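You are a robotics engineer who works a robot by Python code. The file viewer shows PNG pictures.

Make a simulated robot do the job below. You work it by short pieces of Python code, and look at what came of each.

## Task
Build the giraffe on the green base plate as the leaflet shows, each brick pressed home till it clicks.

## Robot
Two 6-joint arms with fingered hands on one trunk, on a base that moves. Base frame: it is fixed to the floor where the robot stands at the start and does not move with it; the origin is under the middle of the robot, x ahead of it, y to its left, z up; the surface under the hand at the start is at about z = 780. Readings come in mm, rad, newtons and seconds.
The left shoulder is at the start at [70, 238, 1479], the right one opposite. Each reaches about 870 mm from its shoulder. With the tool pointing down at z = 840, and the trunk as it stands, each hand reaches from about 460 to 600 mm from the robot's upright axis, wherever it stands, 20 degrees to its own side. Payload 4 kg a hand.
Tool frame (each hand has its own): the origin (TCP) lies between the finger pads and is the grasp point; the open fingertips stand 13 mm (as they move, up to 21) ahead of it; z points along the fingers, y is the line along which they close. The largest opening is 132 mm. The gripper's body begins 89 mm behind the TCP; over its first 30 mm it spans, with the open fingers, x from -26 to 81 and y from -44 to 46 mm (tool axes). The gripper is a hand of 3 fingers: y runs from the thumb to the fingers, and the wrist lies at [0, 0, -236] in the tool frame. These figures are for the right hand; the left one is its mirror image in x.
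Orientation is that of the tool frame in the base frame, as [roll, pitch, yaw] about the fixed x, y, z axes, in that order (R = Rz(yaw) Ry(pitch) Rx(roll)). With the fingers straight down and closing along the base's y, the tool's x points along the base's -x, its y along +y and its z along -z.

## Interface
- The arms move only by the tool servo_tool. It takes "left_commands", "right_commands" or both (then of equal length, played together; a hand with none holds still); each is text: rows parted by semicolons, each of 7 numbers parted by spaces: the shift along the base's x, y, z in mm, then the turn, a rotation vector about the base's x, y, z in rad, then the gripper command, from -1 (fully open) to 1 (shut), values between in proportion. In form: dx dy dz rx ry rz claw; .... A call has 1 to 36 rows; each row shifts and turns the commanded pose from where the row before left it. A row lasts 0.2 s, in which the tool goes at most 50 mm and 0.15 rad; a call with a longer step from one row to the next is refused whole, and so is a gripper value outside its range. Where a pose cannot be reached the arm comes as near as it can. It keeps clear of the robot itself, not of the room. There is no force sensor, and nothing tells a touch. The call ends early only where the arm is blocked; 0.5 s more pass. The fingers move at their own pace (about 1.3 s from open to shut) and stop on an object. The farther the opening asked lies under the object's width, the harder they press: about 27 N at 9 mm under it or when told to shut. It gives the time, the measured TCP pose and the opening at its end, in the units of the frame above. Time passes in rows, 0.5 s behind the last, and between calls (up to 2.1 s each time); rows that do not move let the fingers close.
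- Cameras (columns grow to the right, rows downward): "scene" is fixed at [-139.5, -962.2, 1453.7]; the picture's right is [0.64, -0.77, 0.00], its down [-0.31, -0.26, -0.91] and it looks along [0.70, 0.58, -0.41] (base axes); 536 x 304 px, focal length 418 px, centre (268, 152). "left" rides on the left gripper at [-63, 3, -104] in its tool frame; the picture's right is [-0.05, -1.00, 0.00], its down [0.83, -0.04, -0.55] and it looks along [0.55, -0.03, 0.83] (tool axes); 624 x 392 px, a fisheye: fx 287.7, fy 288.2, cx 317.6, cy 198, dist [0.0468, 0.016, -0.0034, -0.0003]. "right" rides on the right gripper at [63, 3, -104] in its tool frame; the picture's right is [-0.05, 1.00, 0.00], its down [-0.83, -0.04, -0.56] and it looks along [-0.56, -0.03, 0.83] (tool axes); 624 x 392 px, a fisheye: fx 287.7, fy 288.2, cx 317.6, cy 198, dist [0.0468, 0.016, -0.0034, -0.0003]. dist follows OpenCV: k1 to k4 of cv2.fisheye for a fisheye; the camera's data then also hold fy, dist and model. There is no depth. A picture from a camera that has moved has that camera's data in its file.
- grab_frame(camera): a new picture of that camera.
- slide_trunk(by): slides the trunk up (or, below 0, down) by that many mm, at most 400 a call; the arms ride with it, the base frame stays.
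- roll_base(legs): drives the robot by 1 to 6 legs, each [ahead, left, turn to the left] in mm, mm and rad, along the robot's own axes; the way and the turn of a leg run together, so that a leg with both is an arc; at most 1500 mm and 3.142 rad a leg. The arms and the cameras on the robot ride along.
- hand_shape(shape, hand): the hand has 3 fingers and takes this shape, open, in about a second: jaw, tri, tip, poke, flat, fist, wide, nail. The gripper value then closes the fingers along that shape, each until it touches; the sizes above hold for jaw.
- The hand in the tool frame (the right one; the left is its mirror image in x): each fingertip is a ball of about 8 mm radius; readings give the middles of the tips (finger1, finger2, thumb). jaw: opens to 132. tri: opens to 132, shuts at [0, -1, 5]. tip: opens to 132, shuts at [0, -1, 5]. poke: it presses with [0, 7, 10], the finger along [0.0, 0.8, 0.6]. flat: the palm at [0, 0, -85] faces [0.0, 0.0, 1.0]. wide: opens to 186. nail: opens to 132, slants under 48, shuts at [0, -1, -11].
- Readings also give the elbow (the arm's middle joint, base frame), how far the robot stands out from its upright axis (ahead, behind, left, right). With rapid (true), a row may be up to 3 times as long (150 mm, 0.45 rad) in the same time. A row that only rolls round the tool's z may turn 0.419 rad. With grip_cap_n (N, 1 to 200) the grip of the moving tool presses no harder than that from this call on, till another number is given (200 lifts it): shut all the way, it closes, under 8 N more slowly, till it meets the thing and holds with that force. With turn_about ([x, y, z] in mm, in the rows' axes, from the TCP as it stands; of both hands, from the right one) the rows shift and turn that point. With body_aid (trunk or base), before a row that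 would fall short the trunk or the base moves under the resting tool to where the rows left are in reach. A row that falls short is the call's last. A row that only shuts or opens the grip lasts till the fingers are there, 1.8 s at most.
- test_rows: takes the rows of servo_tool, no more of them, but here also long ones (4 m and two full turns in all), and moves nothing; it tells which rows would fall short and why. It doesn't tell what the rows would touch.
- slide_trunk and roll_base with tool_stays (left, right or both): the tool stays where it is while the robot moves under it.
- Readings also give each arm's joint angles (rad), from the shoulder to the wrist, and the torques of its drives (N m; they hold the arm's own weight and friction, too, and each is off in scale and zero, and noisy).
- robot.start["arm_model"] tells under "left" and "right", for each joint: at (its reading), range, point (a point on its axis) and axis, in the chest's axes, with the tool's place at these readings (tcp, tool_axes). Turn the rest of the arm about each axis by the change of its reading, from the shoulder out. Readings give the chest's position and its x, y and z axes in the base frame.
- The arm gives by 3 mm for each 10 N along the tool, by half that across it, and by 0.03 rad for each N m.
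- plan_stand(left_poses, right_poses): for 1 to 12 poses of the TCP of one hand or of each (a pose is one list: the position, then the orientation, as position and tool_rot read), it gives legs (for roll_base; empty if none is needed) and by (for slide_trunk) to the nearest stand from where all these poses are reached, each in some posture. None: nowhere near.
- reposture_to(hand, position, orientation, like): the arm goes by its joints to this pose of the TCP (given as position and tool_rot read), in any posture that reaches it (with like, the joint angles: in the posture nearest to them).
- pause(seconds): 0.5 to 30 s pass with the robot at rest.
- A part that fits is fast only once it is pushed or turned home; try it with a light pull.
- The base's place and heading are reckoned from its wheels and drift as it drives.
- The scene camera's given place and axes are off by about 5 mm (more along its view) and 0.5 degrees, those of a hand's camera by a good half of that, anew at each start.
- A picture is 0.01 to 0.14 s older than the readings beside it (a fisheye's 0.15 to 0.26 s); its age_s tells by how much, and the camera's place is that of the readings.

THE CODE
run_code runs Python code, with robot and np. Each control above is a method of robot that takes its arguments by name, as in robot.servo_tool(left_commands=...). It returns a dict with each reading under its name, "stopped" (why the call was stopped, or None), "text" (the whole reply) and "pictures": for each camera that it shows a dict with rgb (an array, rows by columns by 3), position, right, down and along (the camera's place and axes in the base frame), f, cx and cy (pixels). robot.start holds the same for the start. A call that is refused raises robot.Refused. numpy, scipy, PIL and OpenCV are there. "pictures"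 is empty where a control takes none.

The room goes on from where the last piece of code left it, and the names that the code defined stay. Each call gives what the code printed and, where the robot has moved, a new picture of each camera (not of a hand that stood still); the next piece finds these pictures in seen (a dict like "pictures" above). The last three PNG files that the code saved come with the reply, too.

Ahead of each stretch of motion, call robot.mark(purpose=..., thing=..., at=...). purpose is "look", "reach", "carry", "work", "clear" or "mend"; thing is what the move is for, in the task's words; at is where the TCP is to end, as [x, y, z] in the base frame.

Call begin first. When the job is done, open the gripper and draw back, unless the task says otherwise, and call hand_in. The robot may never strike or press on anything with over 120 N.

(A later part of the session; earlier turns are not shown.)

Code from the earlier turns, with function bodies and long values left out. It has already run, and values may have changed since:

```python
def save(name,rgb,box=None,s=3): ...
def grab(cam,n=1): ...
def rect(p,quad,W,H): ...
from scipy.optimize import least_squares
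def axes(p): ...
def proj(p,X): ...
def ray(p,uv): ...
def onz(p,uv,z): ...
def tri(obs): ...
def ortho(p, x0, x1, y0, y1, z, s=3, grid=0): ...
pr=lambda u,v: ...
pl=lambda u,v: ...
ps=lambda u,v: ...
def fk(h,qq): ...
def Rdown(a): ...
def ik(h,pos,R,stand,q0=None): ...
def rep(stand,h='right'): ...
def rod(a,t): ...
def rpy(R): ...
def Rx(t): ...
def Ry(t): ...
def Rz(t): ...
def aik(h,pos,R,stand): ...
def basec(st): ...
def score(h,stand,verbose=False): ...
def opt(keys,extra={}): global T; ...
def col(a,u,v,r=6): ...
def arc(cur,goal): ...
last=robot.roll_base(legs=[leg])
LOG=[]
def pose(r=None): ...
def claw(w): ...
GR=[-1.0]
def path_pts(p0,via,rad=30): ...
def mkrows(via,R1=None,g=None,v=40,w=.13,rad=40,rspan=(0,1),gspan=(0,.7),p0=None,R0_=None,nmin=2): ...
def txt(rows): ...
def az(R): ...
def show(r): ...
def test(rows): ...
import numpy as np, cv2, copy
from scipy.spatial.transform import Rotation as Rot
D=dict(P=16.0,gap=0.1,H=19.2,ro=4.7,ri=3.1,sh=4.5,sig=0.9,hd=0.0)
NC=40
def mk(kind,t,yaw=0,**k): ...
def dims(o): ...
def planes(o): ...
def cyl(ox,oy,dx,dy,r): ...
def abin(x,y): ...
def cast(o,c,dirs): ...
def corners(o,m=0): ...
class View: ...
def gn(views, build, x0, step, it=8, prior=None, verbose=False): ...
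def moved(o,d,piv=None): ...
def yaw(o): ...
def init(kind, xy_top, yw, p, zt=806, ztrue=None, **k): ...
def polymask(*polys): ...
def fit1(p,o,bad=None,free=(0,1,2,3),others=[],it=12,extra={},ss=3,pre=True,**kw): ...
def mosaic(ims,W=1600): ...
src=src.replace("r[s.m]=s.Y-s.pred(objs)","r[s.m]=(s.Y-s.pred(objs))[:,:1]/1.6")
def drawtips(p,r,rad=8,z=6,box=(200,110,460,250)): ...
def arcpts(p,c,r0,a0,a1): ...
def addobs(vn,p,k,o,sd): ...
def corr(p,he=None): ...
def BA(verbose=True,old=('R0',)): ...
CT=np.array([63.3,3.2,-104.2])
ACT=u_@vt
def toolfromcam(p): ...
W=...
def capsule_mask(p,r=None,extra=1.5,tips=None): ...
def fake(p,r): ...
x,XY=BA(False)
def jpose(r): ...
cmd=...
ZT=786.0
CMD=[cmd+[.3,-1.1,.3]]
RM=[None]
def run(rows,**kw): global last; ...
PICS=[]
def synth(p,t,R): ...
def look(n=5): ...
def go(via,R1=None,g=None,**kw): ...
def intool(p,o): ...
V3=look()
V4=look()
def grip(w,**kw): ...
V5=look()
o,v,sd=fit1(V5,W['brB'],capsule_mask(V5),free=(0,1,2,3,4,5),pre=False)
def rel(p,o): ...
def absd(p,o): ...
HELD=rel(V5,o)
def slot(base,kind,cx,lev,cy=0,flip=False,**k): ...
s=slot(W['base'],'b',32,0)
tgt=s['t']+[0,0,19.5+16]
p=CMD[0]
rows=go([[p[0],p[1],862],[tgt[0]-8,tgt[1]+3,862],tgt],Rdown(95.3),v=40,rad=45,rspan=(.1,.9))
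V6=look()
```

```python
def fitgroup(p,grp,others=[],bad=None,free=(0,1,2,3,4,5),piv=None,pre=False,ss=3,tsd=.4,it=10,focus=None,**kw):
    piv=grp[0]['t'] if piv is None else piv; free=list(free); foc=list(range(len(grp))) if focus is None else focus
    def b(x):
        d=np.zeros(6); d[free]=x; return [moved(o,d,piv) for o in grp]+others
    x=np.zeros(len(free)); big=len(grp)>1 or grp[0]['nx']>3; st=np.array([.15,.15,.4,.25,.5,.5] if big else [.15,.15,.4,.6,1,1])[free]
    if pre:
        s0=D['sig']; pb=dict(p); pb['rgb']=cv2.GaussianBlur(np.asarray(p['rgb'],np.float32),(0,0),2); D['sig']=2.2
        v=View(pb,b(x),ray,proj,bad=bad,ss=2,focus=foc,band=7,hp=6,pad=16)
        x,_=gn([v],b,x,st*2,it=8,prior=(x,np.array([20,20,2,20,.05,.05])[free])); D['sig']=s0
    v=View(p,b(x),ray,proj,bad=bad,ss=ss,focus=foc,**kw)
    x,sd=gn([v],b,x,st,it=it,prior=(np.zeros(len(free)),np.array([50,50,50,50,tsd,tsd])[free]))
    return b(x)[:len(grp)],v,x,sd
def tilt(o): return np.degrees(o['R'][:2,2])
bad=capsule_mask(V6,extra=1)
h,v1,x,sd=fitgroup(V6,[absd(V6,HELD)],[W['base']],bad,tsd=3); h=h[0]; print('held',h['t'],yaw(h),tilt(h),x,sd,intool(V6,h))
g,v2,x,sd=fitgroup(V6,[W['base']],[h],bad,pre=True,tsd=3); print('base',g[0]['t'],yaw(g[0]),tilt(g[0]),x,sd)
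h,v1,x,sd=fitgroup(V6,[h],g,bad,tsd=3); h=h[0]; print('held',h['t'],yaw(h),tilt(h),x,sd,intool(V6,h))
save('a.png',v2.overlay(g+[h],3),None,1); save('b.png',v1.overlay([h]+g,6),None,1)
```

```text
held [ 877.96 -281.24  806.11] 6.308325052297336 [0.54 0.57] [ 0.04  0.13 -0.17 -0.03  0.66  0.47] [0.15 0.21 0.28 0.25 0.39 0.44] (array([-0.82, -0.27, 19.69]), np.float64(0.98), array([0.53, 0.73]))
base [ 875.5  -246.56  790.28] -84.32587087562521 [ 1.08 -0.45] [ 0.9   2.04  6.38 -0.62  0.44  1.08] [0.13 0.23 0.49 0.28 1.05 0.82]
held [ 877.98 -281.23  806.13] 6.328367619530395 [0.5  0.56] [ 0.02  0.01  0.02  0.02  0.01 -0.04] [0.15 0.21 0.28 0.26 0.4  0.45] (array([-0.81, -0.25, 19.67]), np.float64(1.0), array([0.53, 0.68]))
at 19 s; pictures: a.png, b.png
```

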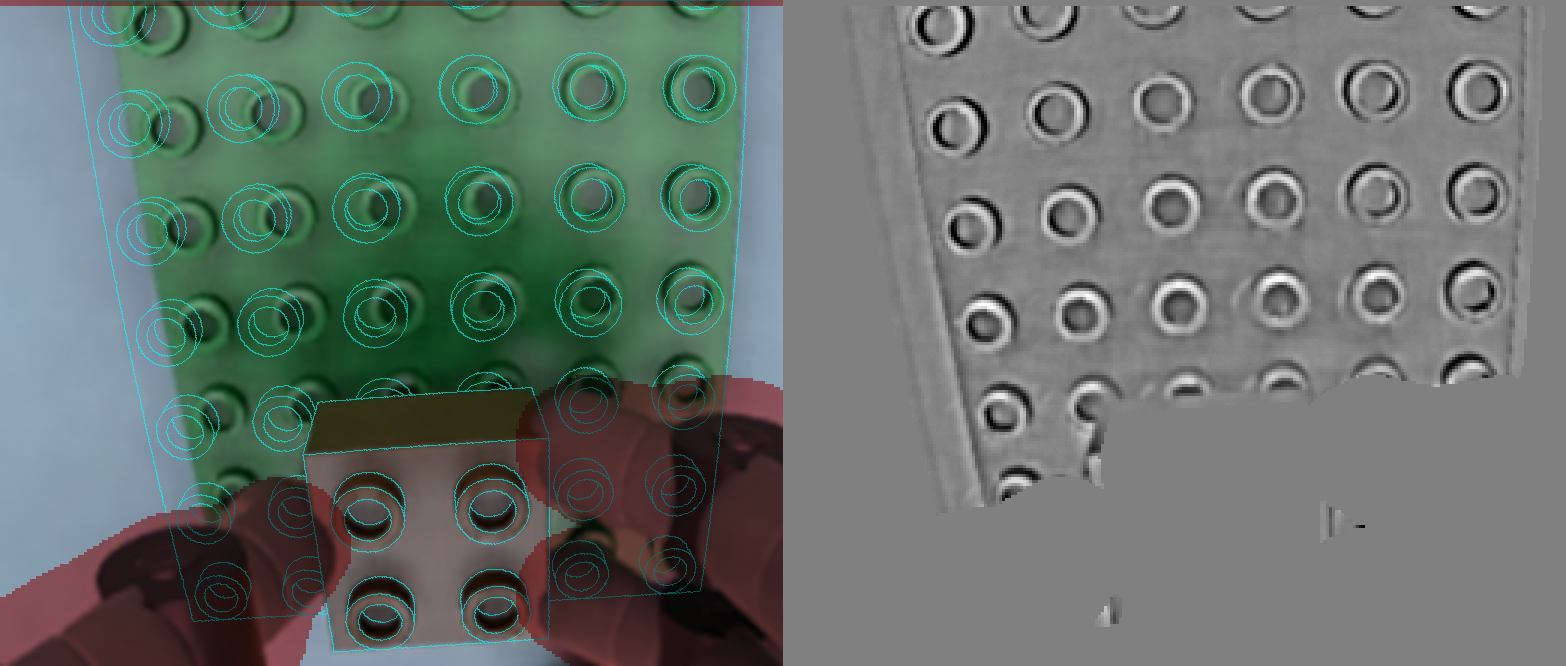

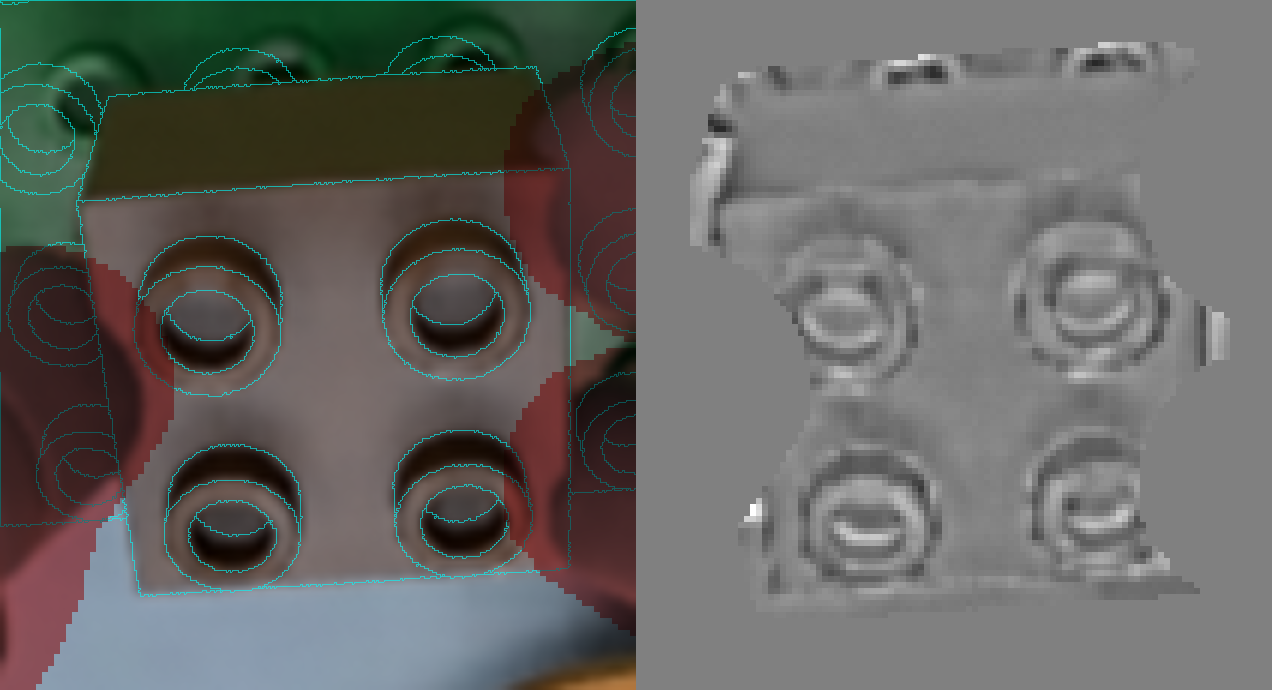

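```python
pts=np.array([[(580,105),(666,95),(754,86),(843,78),(931,76),(1018,76)],[(595,189),(676,180),(761,171),(847,165),(933,162),(1016,162)],[(608,269),(687,260),(768,253),(851,248),(933,245),(1013,243)]])/2.5-.3
b0=W['base']
def f(x):
    o=moved(b0,x); X=np.array([[[(i+2-3.5)*16,(j-2.5)*16,6.4+4.4] for j in range(6)] for i in range(3)])@o['R'].T+o['t']; return (proj(V6,X)-pts).ravel()
s=least_squares(f,np.zeros(4)); print(s.x,np.abs(s.fun).max())
g,v2,x,sd=fitgroup(V6,[moved(b0,s.x)],[h],bad,tsd=3); print('base',g[0]['t'],yaw(g[0]),tilt(g[0]),x,sd)
h,v1,x,sd=fitgroup(V6,[h],g,bad,tsd=3); h=h[0]; print('held',h['t'],yaw(h),tilt(h),x,sd,intool(V6,h))
save('a.png',v2.overlay(g+[h],3),None,1); save('b.png',v1.overlay([h]+g,6),None,1)
```

```text
[ 3.97  0.88 -5.77  0.09] 0.5258550984595871
base [ 878.58 -247.69  780.56] -83.55196322988975 [-0.22  0.05] [ 0.01  0.04  2.44  0.06 -0.05 -0.22] [0.03 0.04 0.09 0.05 0.19 0.18]
held [ 877.99 -281.23  806.14] 6.3134201297426005 [0.48 0.57] [ 0.01  0.    0.01 -0.01 -0.01 -0.02] [0.15 0.19 0.28 0.25 0.37 0.44] (array([-0.81, -0.25, 19.66]), np.float64(0.99), array([0.55, 0.66]))
at 19 s; pictures: a.png, b.png
```

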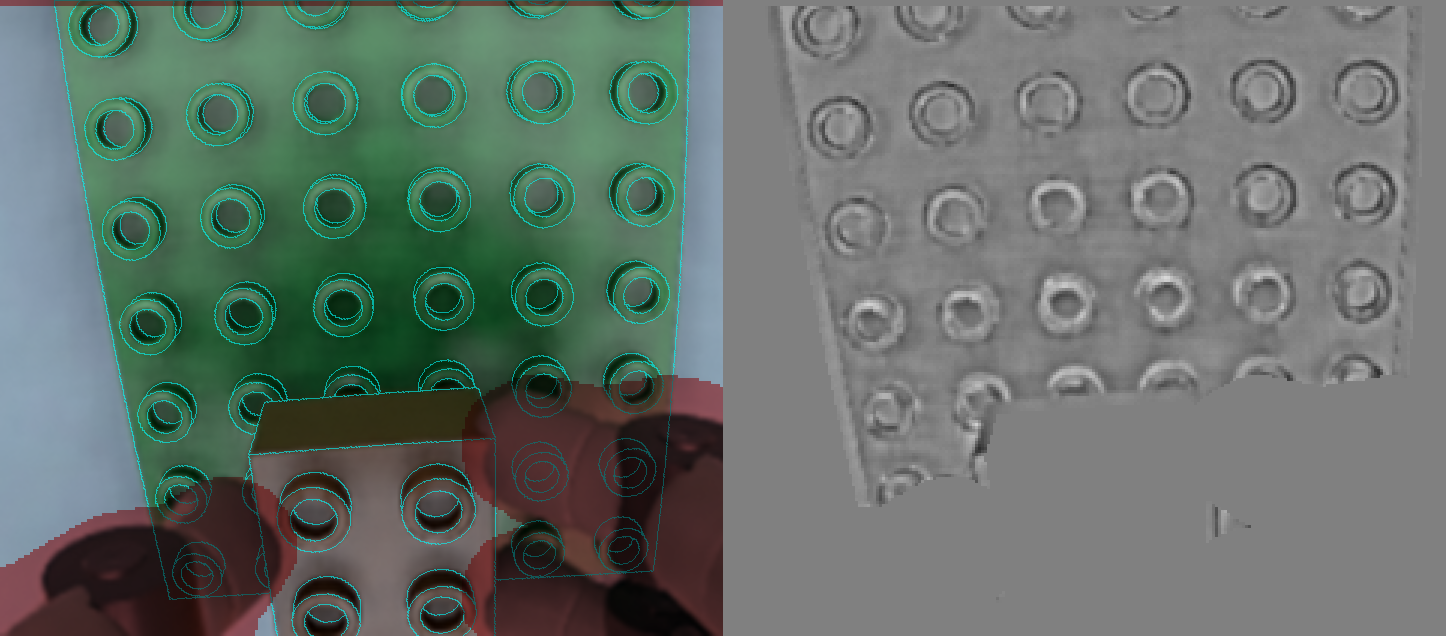

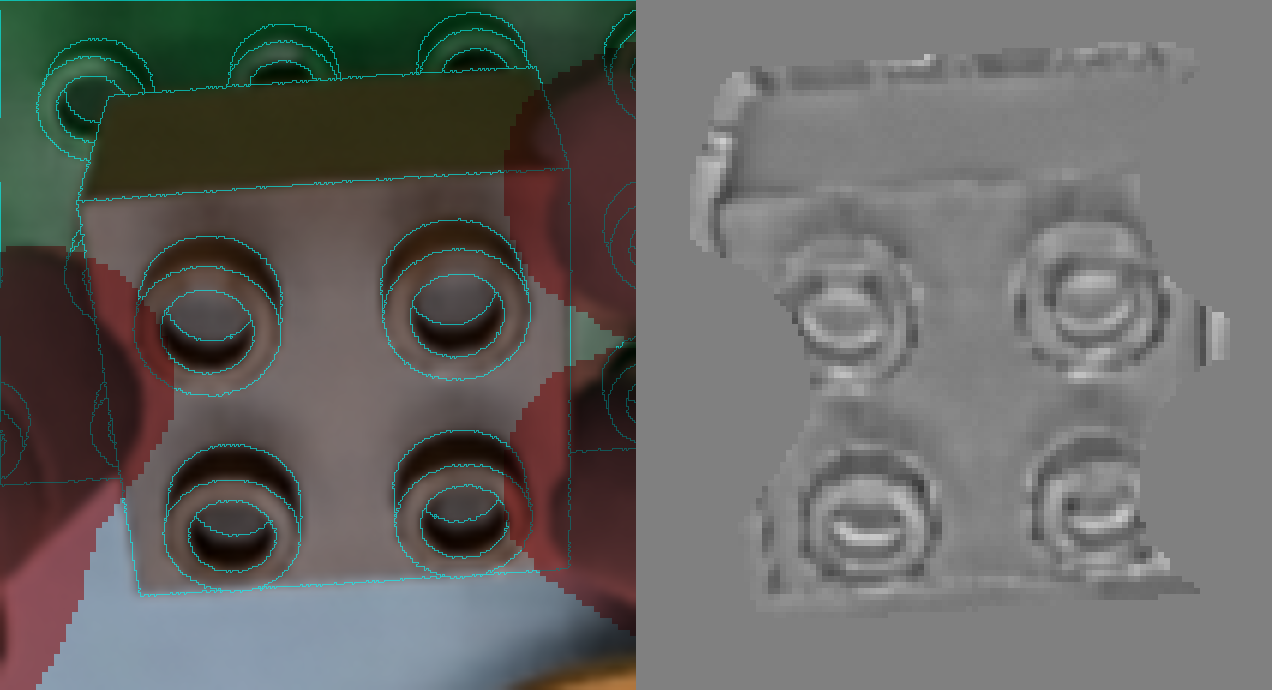

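```python
W['base']=g[0]
hh,_,x,sd=fitgroup(V4,[W['brB']],[],capsule_mask(V4,V4['r'])|polymask([(330,100),(400,100),(400,150),(355,150)]),tsd=3); print('on tray',tilt(hh[0]),hh[0]['t'],sd)
def align(p,h,s,dz,tiltgain=0.):
    # TCP pose that puts held piece h on slot s, dz above it
    dy=(yaw(s)-yaw(h)+45)%90-45
    ax=np.cross(h['R'][:,2],s['R'][:,2])*tiltgain
    Rd=Rot.from_rotvec(ax).as_matrix()@Rz(np.radians(dy)); R1=Rd@p['R']
    t1=s['t']+s['R'][:,2]*dz-Rd@(h['t']-p['t']); return t1,R1
def report(h,s):
    e=s['R'].T@(h['t']-s['t']); print('offset along,across,up',e,'yaw %.2f'%((yaw(h)-yaw(s)+45)%90-45),'tilt',np.degrees((s['R'].T@h['R'])[:2,2])); return e
def measure(p,held,grp,tsd=3,show_=True,pre=False,bad=None,hfree=(0,1,2,3,4,5)):
    bad=capsule_mask(p,p['r'],extra=1) if bad is None else bad
    h=absd(p,held)
    g,v2,x,sd=fitgroup(p,grp,[h],bad,tsd=.3,pre=pre); print('model',g[0]['t'],'%.2f'%yaw(g[0]),tilt(g[0]),'moved',x,'sd',sd,'rms %.1f'%v2.rms)
    h,v1,x,sd=fitgroup(p,[h],g,bad,tsd=tsd,free=hfree); h=h[0]; print('held',h['t'],'%.2f'%yaw(h),tilt(h),'moved',x,'sd',sd,'rms %.1f'%v1.rms,'in tool',intool(p,h))
    if show_: save('a.png',mosaic([v2.overlay(g+[h],3),v1.overlay([h]+g,4)]),None,1)
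    return h,g
s=slot(W['base'],'b',32,0); report(h,s)
t1,R1_=align(V6,h,s,6.0,.5); HELD=rel(V6,h)
robot.mark(purpose='carry',thing='brown 2x2 brick',at=t1.tolist())
run(go([t1],R1_,v=6))
V7=look(); h,g=measure(V7,HELD,[W['base']]); report(h,slot(g[0],'b',32,0))
```

```text
on tray [-0.34  0.3 ] [ 595.95 -165.5   785.85] [0.12 0.12 0.2  0.2  0.32 0.34]
offset along,across,up [ 1.29 -4.26 19.15] yaw -0.13 tilt [-0.44  0.76]
t 20.4 pos [ 880.4 -278.9  812.5] az 95.40 z-axis [5. 7.] open 27.4 stop None chest z 1479.0
   q [-0.215, 0.798, 0.0, 0.852, 1.086, -0.906, 0.501] tq [2.46, 13.29, 0.12, 2.14, -0.06, 0.07, 0.1] tips [[11.9, 21.3, 5.2], [-12.0, 21.3, 5.6], [0.0, -21.3, 3.1]]
    {"right joints allow a turn about the tool's z of": [2.443, -3.491]}
   cmd [ 882.13 -278.75  812.67] meas-cmd [-1.73 -0.15 -0.17]
model [ 879.4  -247.51  781.46] -83.49 [0.07 0.1 ] moved [ 0.82  0.18  0.9   0.07 -0.05  0.29] sd [0.04 0.05 0.12 0.07 0.21 0.2 ] rms 13.1
held [ 882.12 -279.21  793.34] 6.42 [0.17 0.07] moved [ 0.05  0.22  0.34  0.11  0.1  -0.12] sd [0.15 0.21 0.28 0.24 0.42 0.44] rms 9.1 in tool (array([-0.59, -0.17, 19.32]), np.float64(1.1), array([0.46, 0.53]))
offset along,across,up [-0.18 -0.92  5.43] yaw -0.10 tilt [0.04 0.1 ]
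at 20 s; pictures: scene, right, a.png
```

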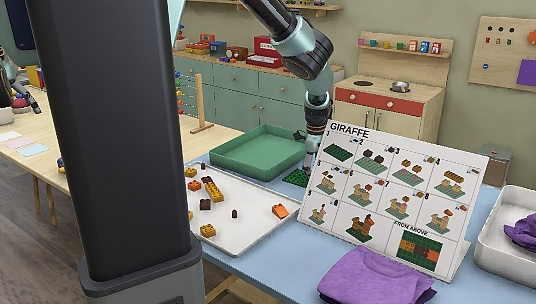

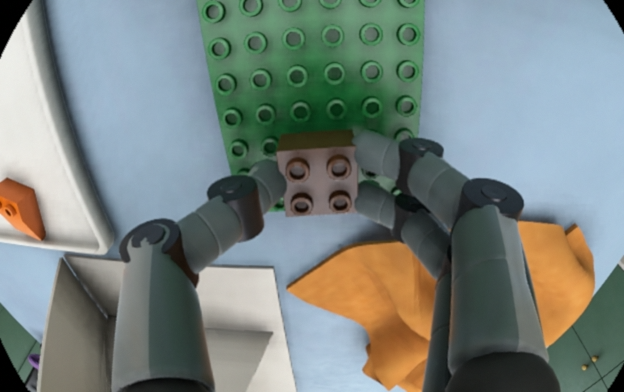

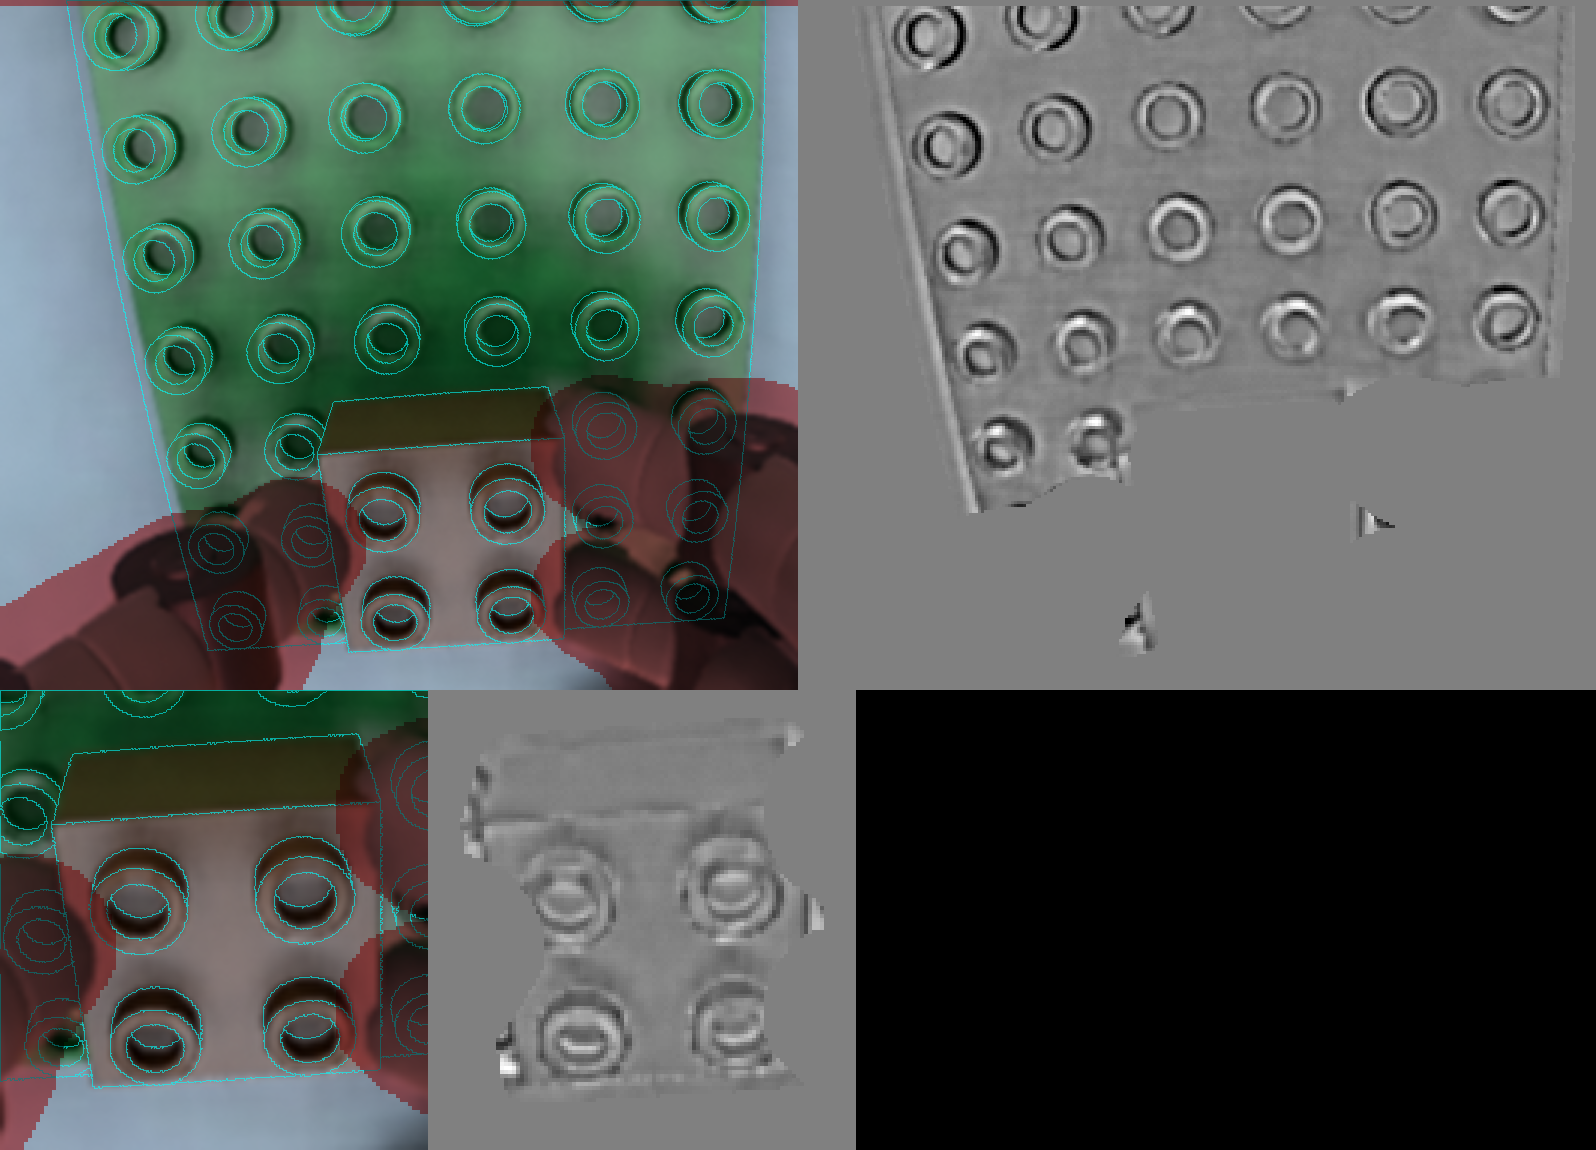

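```python
src=src.replace("        r=s.Y-A@c; e=","        s.A=A; s.lam=lam\n        r=s.Y-A@c; e=")
src=src.replace("J=np.stack(J,1).astype(float); w=np.repeat(v.wt,3);","J=np.stack(J,1).astype(float); J3=J.reshape(len(v.wt),-1); Aw=v.A*v.wt[:,None]; J3=J3-v.A@np.linalg.solve((Aw.T@v.A).astype(float)+v.lam*np.eye(v.A.shape[1]),Aw.T@J3); J=J3.reshape(J.shape); w=np.repeat(v.wt,3);")
open('fit.py','w').write(src); Dk=dict(D); exec(src); D.update(Dk)
for p in (V6,V7):
    hh=absd(p,HELD); bad=capsule_mask(p,p['r'],extra=1); gg=[W['base']]
    for i in range(3):
        gg,v2,x,sd=fitgroup(p,gg,[hh],bad,tsd=.3,it=12); print(gg[0]['t'],yaw(gg[0]),tilt(gg[0]),sd,v2.rms)
save('a.png',V7['rgb'],(195,0,430,170),7); save('b.png',v2.overlay(gg+[hh],3),None,1)
```

```text
[ 878.58 -247.69  780.57] -83.55620233732601 [-0.22  0.01] [0.03 0.03 0.09 0.05 0.16 0.16] 8.208277756216205
[ 878.58 -247.69  780.57] -83.55631515585662 [-0.21 -0.  ] [0.03 0.03 0.09 0.05 0.16 0.16] 8.209148961501082
[ 878.58 -247.68  780.57] -83.55619072878984 [-0.21 -0.01] [0.03 0.03 0.09 0.05 0.16 0.16] 8.207213078590211
[ 879.38 -247.53  781.47] -83.49018148732203 [0.02 0.09] [0.04 0.05 0.12 0.07 0.21 0.2 ] 13.072328335893063
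[ 879.39 -247.5   781.39] -83.51014076129046 [0.27 0.08] [0.04 0.05 0.13 0.07 0.22 0.21] 13.042440220416722
[ 879.49 -247.32  780.87] -83.58762695718572 [ 0.47 -0.1 ] [0.04 0.05 0.14 0.07 0.22 0.2 ] 13.117330514722992
at 20 s; pictures: a.png, b.png
```

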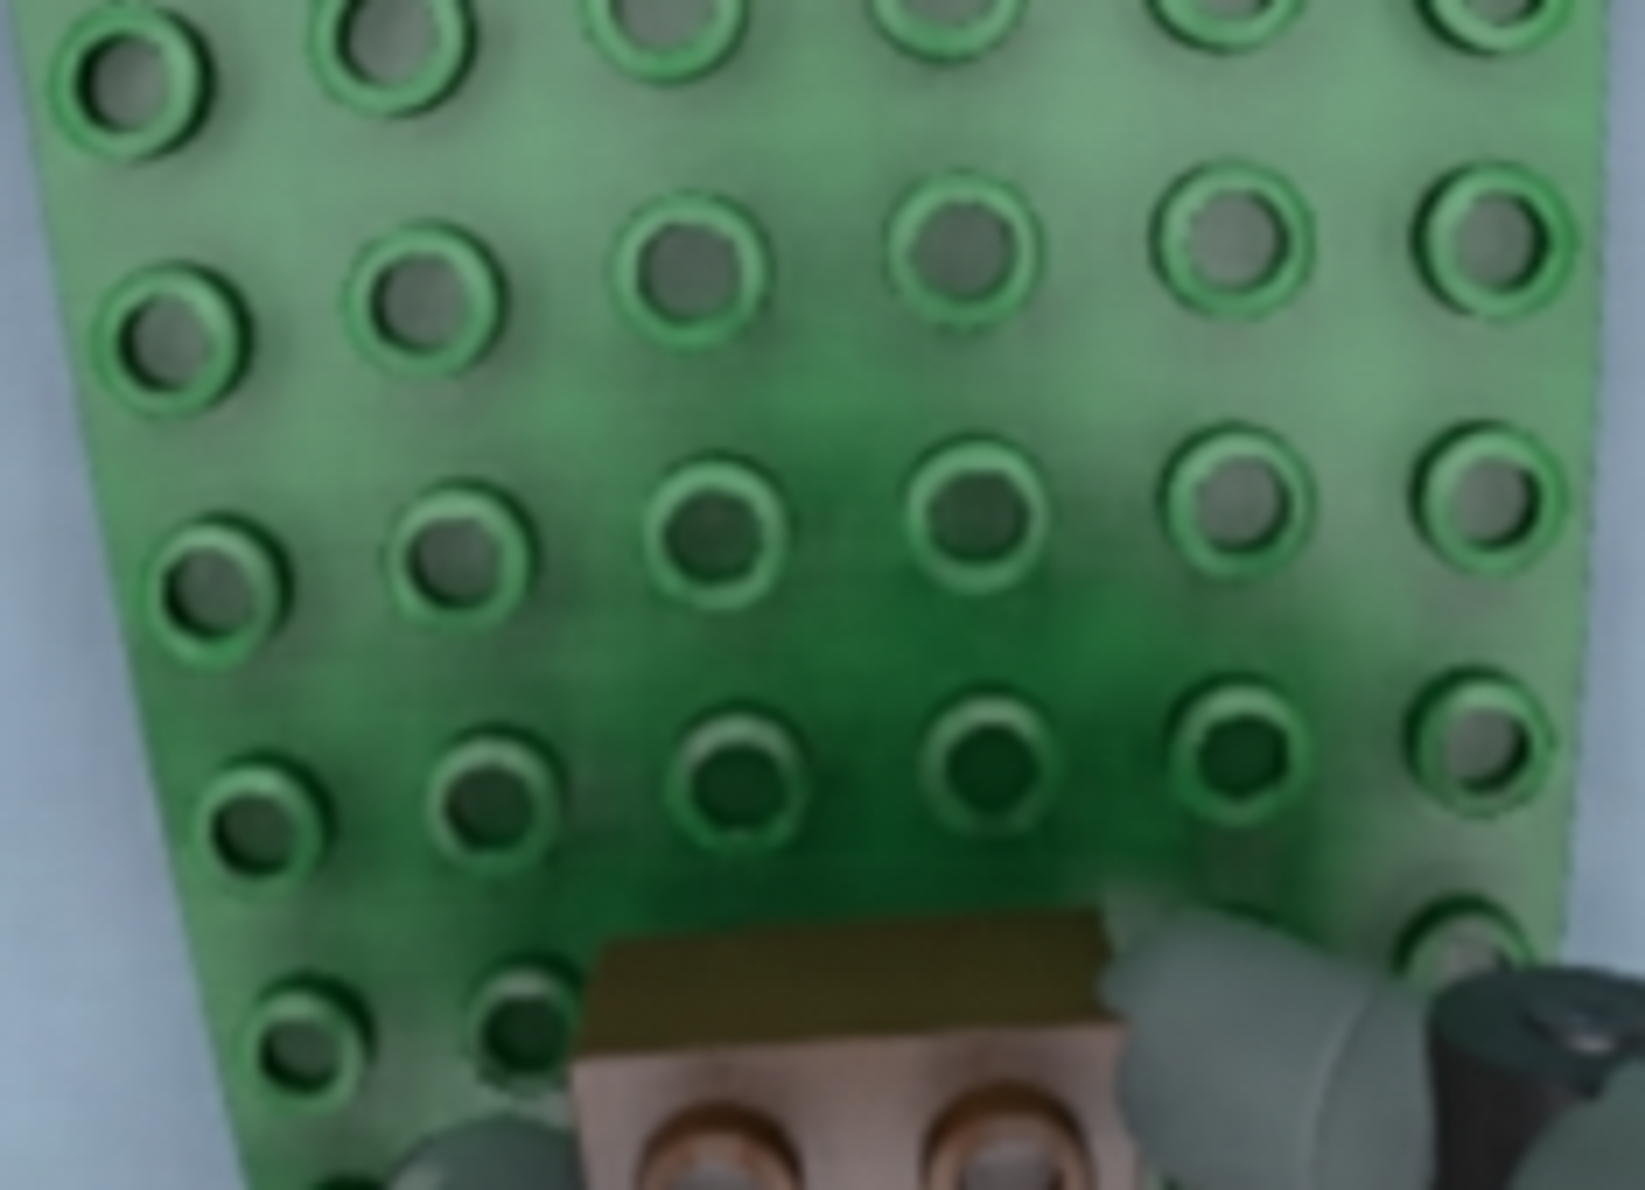

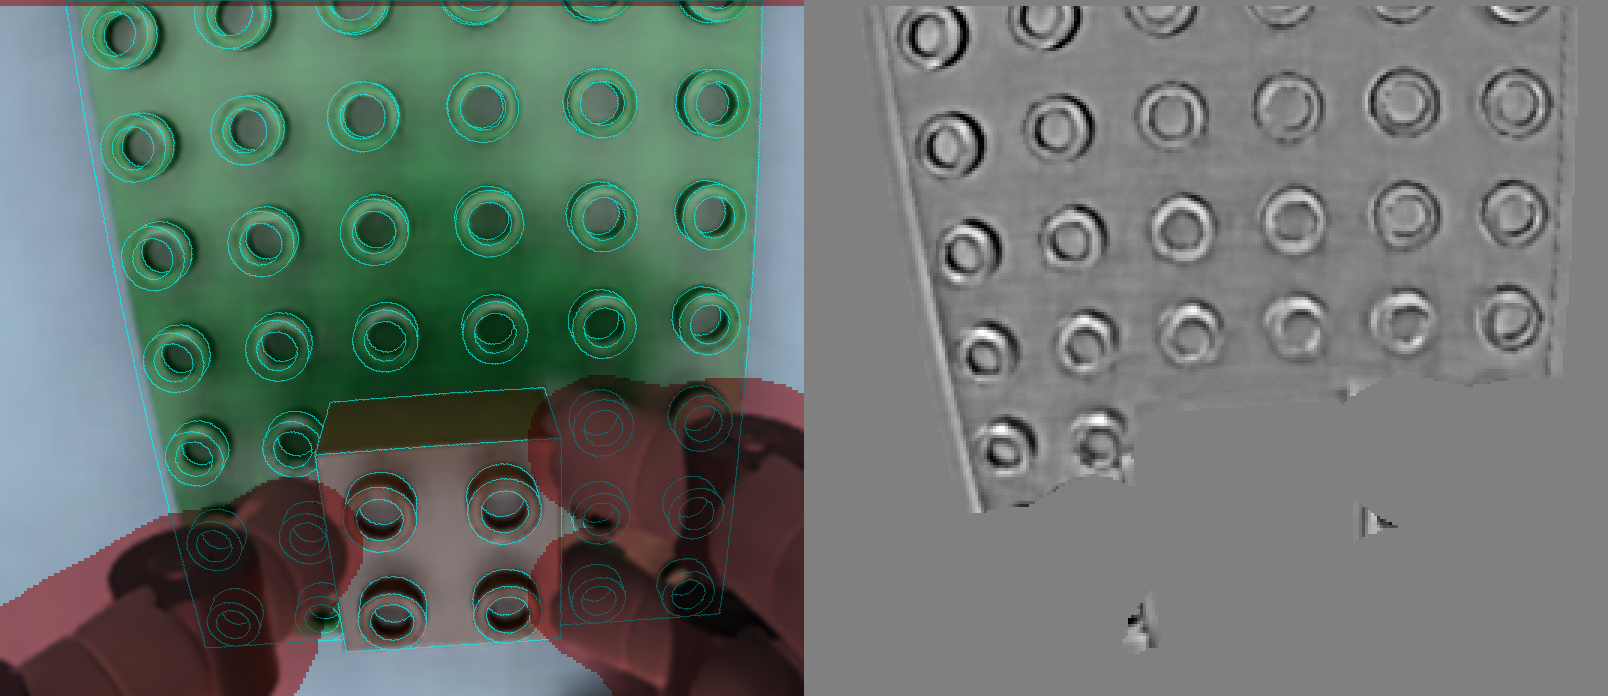

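```python
def coarse(p,grp,others,bad,rng=4.,step=.8,zs=(0,),focus=None,yaws=(0,)):
    foc=list(range(len(grp))) if focus is None else focus
    v=View(p,grp+others,ray,proj,bad=bad,ss=2,focus=foc,band=8,pad=16); v.setup(grp+others)
    piv=grp[0]['t']; best=None
    # plausible fixed palette, shifted over the picture
    lum=np.ones(NC)*.55; lum[[0,6]]=1; lum[7]=1.05; lum[8]=.8; lum[18:26]=.4
    I=v.I[...,0]; hpI=np.zeros_like(I); hpI[v.m]=v.HP(I); hpI=np.clip(hpI,-40,40)
    for dz in zs:
      for dyw in yaws:
        ob=[moved(o,[0,0,dz,dyw],piv) for o in grp]+others; L=v.labels(ob); Ls=L[::2,::2]
        pal=np.zeros(len(ob)*NC+1,np.float32); mm=v.ok
        pal[0]=np.median(I[(Ls==0)&mm]) if ((Ls==0)&mm).any() else 0
        for k in range(len(ob)):
            m=(Ls>0)&((Ls-1)//NC==k)&mm; pal[1+k*NC:1+(k+1)*NC]=lum*(np.percentile(I[m],65) if m.sum()>5 else 150)
        im=cv2.GaussianBlur(cv2.resize(pal[L],(v.w,v.h),interpolation=cv2.INTER_AREA),(0,0),1.)
        tp=np.clip(im-cv2.GaussianBlur(im,(0,0),3),-40,40)
        fm=np.isin((Ls-1)//NC,foc)&(Ls>0); oth=(Ls>0)&~fm
        tp*=(cv2.dilate(fm.astype(np.uint8),np.ones((7,7)))>0)&(cv2.dilate((oth&(Ls>len(grp)*NC)).astype(np.uint8),np.ones((7,7)))==0)
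        n=int(rng*2.3)+1; c=cv2.matchTemplate(np.pad(hpI,n).astype(np.float32),tp.astype(np.float32),cv2.TM_CCORR)/np.sqrt((tp**2).sum())
        iy,ix=np.unravel_index(c.argmax(),c.shape)
        if best is None or c.max()>best[0]:
            ys,xs=np.nonzero(fm&mm); u0=np.array([xs.mean()+v.x0,ys.mean()+v.y0]); zz=grp[foc[-1]]['t'][2]+grp[foc[-1]]['h']+dz
            d=onz(p,u0+[ix-n,iy-n],zz)-onz(p,u0,zz); best=(c.max(),[d[0],d[1],dz,dyw])
    return [moved(o,best[1],piv) for o in grp],np.array(best[1])
def measure(p,held,grp,tsd=3,show_=True,bad=None,hfree=(0,1,2,3,4,5),rng=4,zs=(0,),focus=None):
    bad=capsule_mask(p,p['r'],extra=1) if bad is None else bad
    hs=[] if held is None else [absd(p,held)]
    g,d=coarse(p,grp,hs,bad,rng=rng,zs=zs,focus=focus)
    g,v2,x,sd=fitgroup(p,g,hs,bad,tsd=.3,it=14,focus=focus); print('model',g[0]['t'],'%.2f'%yaw(g[0]),tilt(g[0]),'coarse',d,'then',x,'sd',sd,'rms %.1f'%v2.rms)
    ims=[v2.overlay(g+hs,3)]; h=None
    if hs:
        h,v1,x,sd=fitgroup(p,hs,g,bad,tsd=tsd,free=hfree); h=h[0]; print('held',h['t'],'%.2f'%yaw(h),tilt(h),'moved',x,'sd',sd,'rms %.1f'%v1.rms,'in tool',intool(p,h)); ims.append(v1.overlay([h]+g,4))
    if show_: save('a.png',mosaic(ims),None,1)
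    return h,g
h,g=measure(V7,HELD,[W['base']]); report(h,slot(g[0],'b',32,0)); print(V6['meas']-V6['t'],V7['meas']-V7['t'])
```

```text
model [ 880.1  -247.44  778.82] -83.55 [-0.24  0.03] coarse [1.69 0.49 0.   0.  ] then [-0.17 -0.24 -1.74 -0.    0.02 -0.02] sd [0.02 0.03 0.08 0.04 0.15 0.14] rms 8.8
held [ 882.11 -279.19  793.33] 6.42 [0.18 0.04] moved [ 0.05  0.23  0.33  0.11  0.13 -0.11] sd [0.15 0.21 0.28 0.24 0.42 0.44] rms 8.5 in tool (array([-0.58, -0.18, 19.33]), np.float64(1.1), array([0.42, 0.54]))
offset along,across,up [-0.21 -1.51  8.09] yaw -0.03 tilt [0.04 0.42]
[-0.7   0.19 -0.09] [-1.66 -0.27 -0.4 ]
at 20 s; pictures: a.png
```

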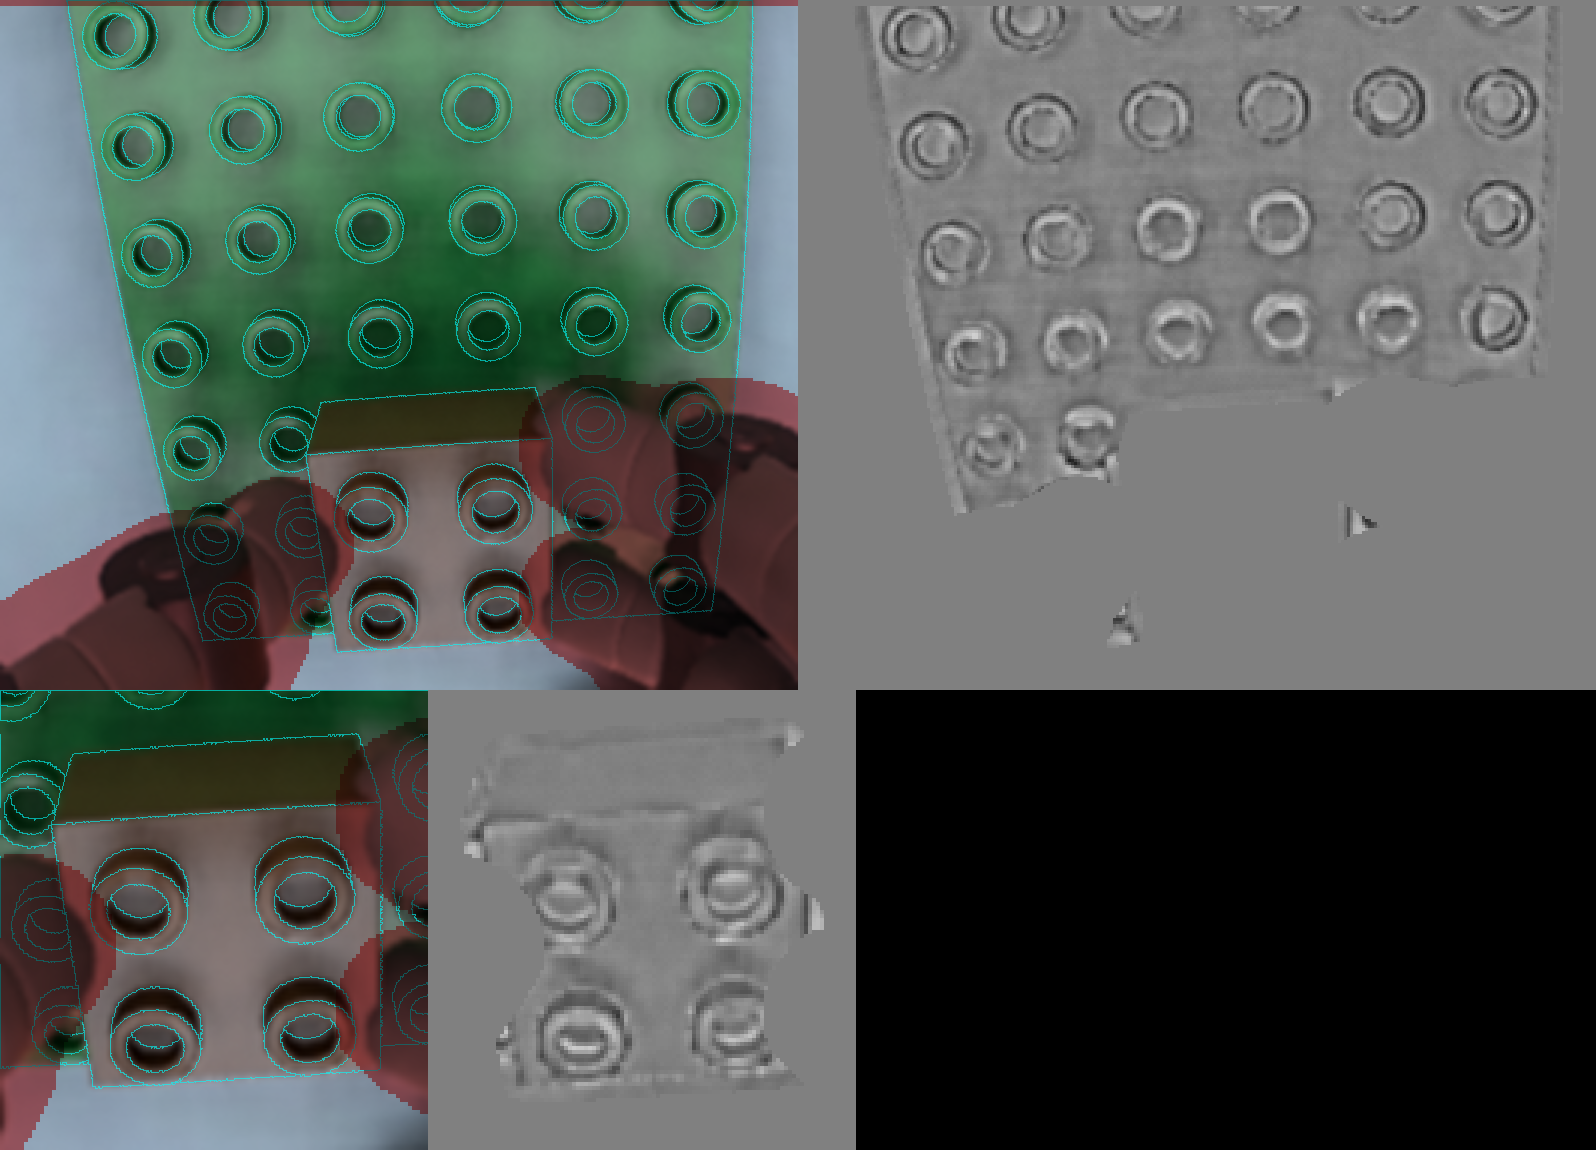

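```python
W['base']=g[0]; HELD=rel(V7,h); s=slot(W['base'],'b',32,0)
t1,R1_=align(V7,h,s,4.8,0)
run(go([t1],None,v=6))
V8=look(); h,g=measure(V8,HELD,[W['base']]); report(h,slot(g[0],'b',32,0))
```

```text
t 21.1 pos [ 883.2 -278.5  809.3] az 95.40 z-axis [5. 7.] open 27.4 stop None chest z 1479.0
   q [-0.187, 0.789, 0.0, 0.813, 1.08, -0.902, 0.473] tq [2.96, 12.89, 0.09, 1.96, -0.06, -0.03, 0.04] tips [[11.9, 21.3, 5.2], [-12.0, 21.3, 5.6], [0.0, -21.3, 3.1]]
    {"right joints allow a turn about the tool's z of": [2.443, -3.491]}
   cmd [ 883.66 -278.79  809.38] meas-cmd [-0.46  0.29 -0.08]
model [ 880.34 -247.06  779.59] -83.55 [-0.12  0.  ] coarse [-0.01  0.43  0.    0.  ] then [ 0.25 -0.05  0.77  0.    0.03  0.12] sd [0.02 0.03 0.07 0.04 0.15 0.14] rms 9.1
held [ 883.68 -279.26  790.01] 6.46 [0.11 0.05] moved [ 0.05 -0.03 -0.04  0.04 -0.02 -0.11] sd [0.15 0.2  0.29 0.24 0.42 0.46] rms 8.6 in tool (array([-0.62, -0.13, 19.37]), np.float64(1.14), array([0.45, 0.44]))
offset along,across,up [ 0.38 -0.27  4.01] yaw 0.02 tilt [-0.02  0.23]
at 21 s; pictures: scene, right, a.png
```

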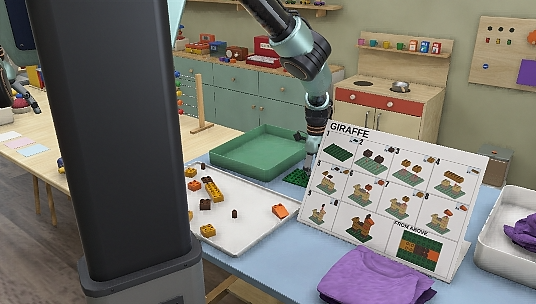

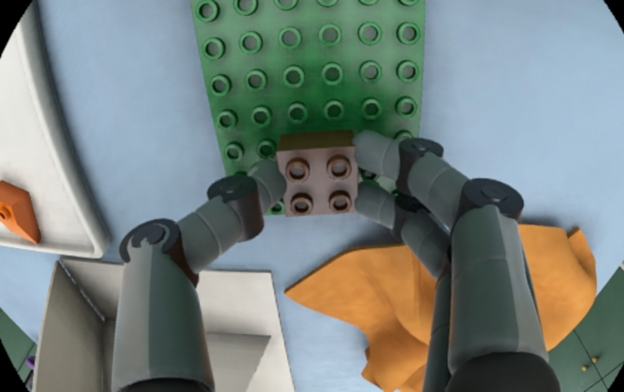

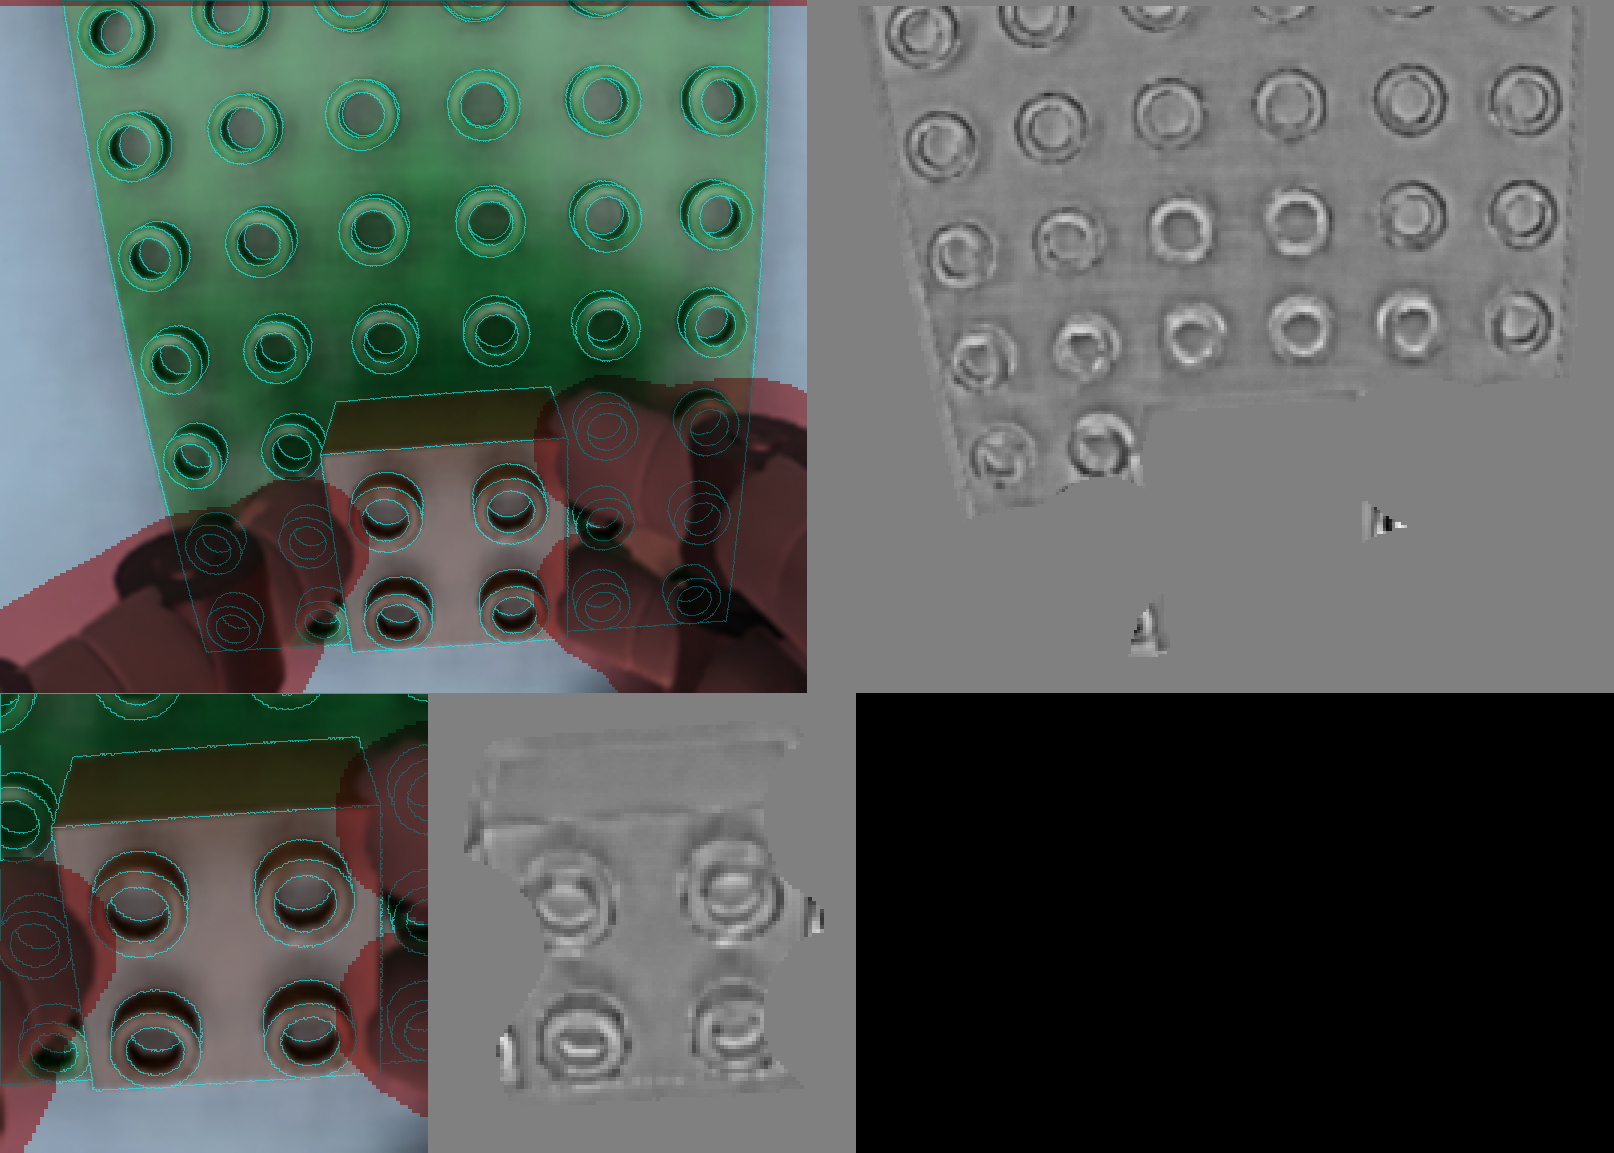

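```python
W['base']=g[0]; HELD=rel(V8,h); s=slot(W['base'],'b',32,0)
t1,_=align(V8,h,s,0,0); d=t1-CMD[0]; print(d)
c=GR[0]
robot.mark(purpose='work',thing='brown 2x2 brick',at=t1.tolist())
run([[d[0],d[1],-1,0,0,0,c],[0,0,-2,0,0,0,c],[0,0,-2.5,0,0,0,c],[0,0,-2.5,0,0,0,c],[0,0,-2,0,0,0,c]])
V9=look(); h,g=measure(V9,HELD,[W['base']],zs=(0,-2,-4,-6,-8)); report(h,slot(g[0],'b',32,0))
```

```text
[ 0.24  0.41 -4.01]
t 22.5 pos [ 883.8 -277.7  805.1] az 95.57 z-axis [10.  3.] open 27.5 stop None chest z 1479.5
   q [-0.145, 0.77, 0.0, 0.754, 1.066, -0.895, 0.436] tq [2.58, 8.23, 0.19, 1.36, 0.21, 0.34, 0.01] tips [[11.9, 21.3, 5.2], [-12.0, 21.3, 5.6], [0.0, -21.3, 3.1]]
    {"right joints allow a turn about the tool's z of": [2.443, -3.316]}
   cmd [ 883.9  -278.38  799.38] meas-cmd [-0.1   0.68  5.72]
model [ 880.29 -246.98  774.54] -83.65 [-0.13  0.07] coarse [ 0.  0. -6.  0.] then [-0.05  0.08  0.94 -0.1  -0.06 -0.01] sd [0.02 0.03 0.07 0.04 0.13 0.13] rms 8.9
held [ 884.   -279.22  780.84] 6.59 [-0.4   0.84] moved [-0.02 -0.29  0.83 -0.06 -0.58 -0.24] sd [0.15 0.18 0.25 0.23 0.39 0.44] rms 9.5 in tool (array([-0.9 , -0.17, 18.54]), np.float64(1.08), array([1.05, 0.26]))
offset along,across,up [ 0.47  0.13 -0.14] yaw 0.24 tilt [-0.8  -0.19]
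at 22 s; pictures: scene, right, a.png
```

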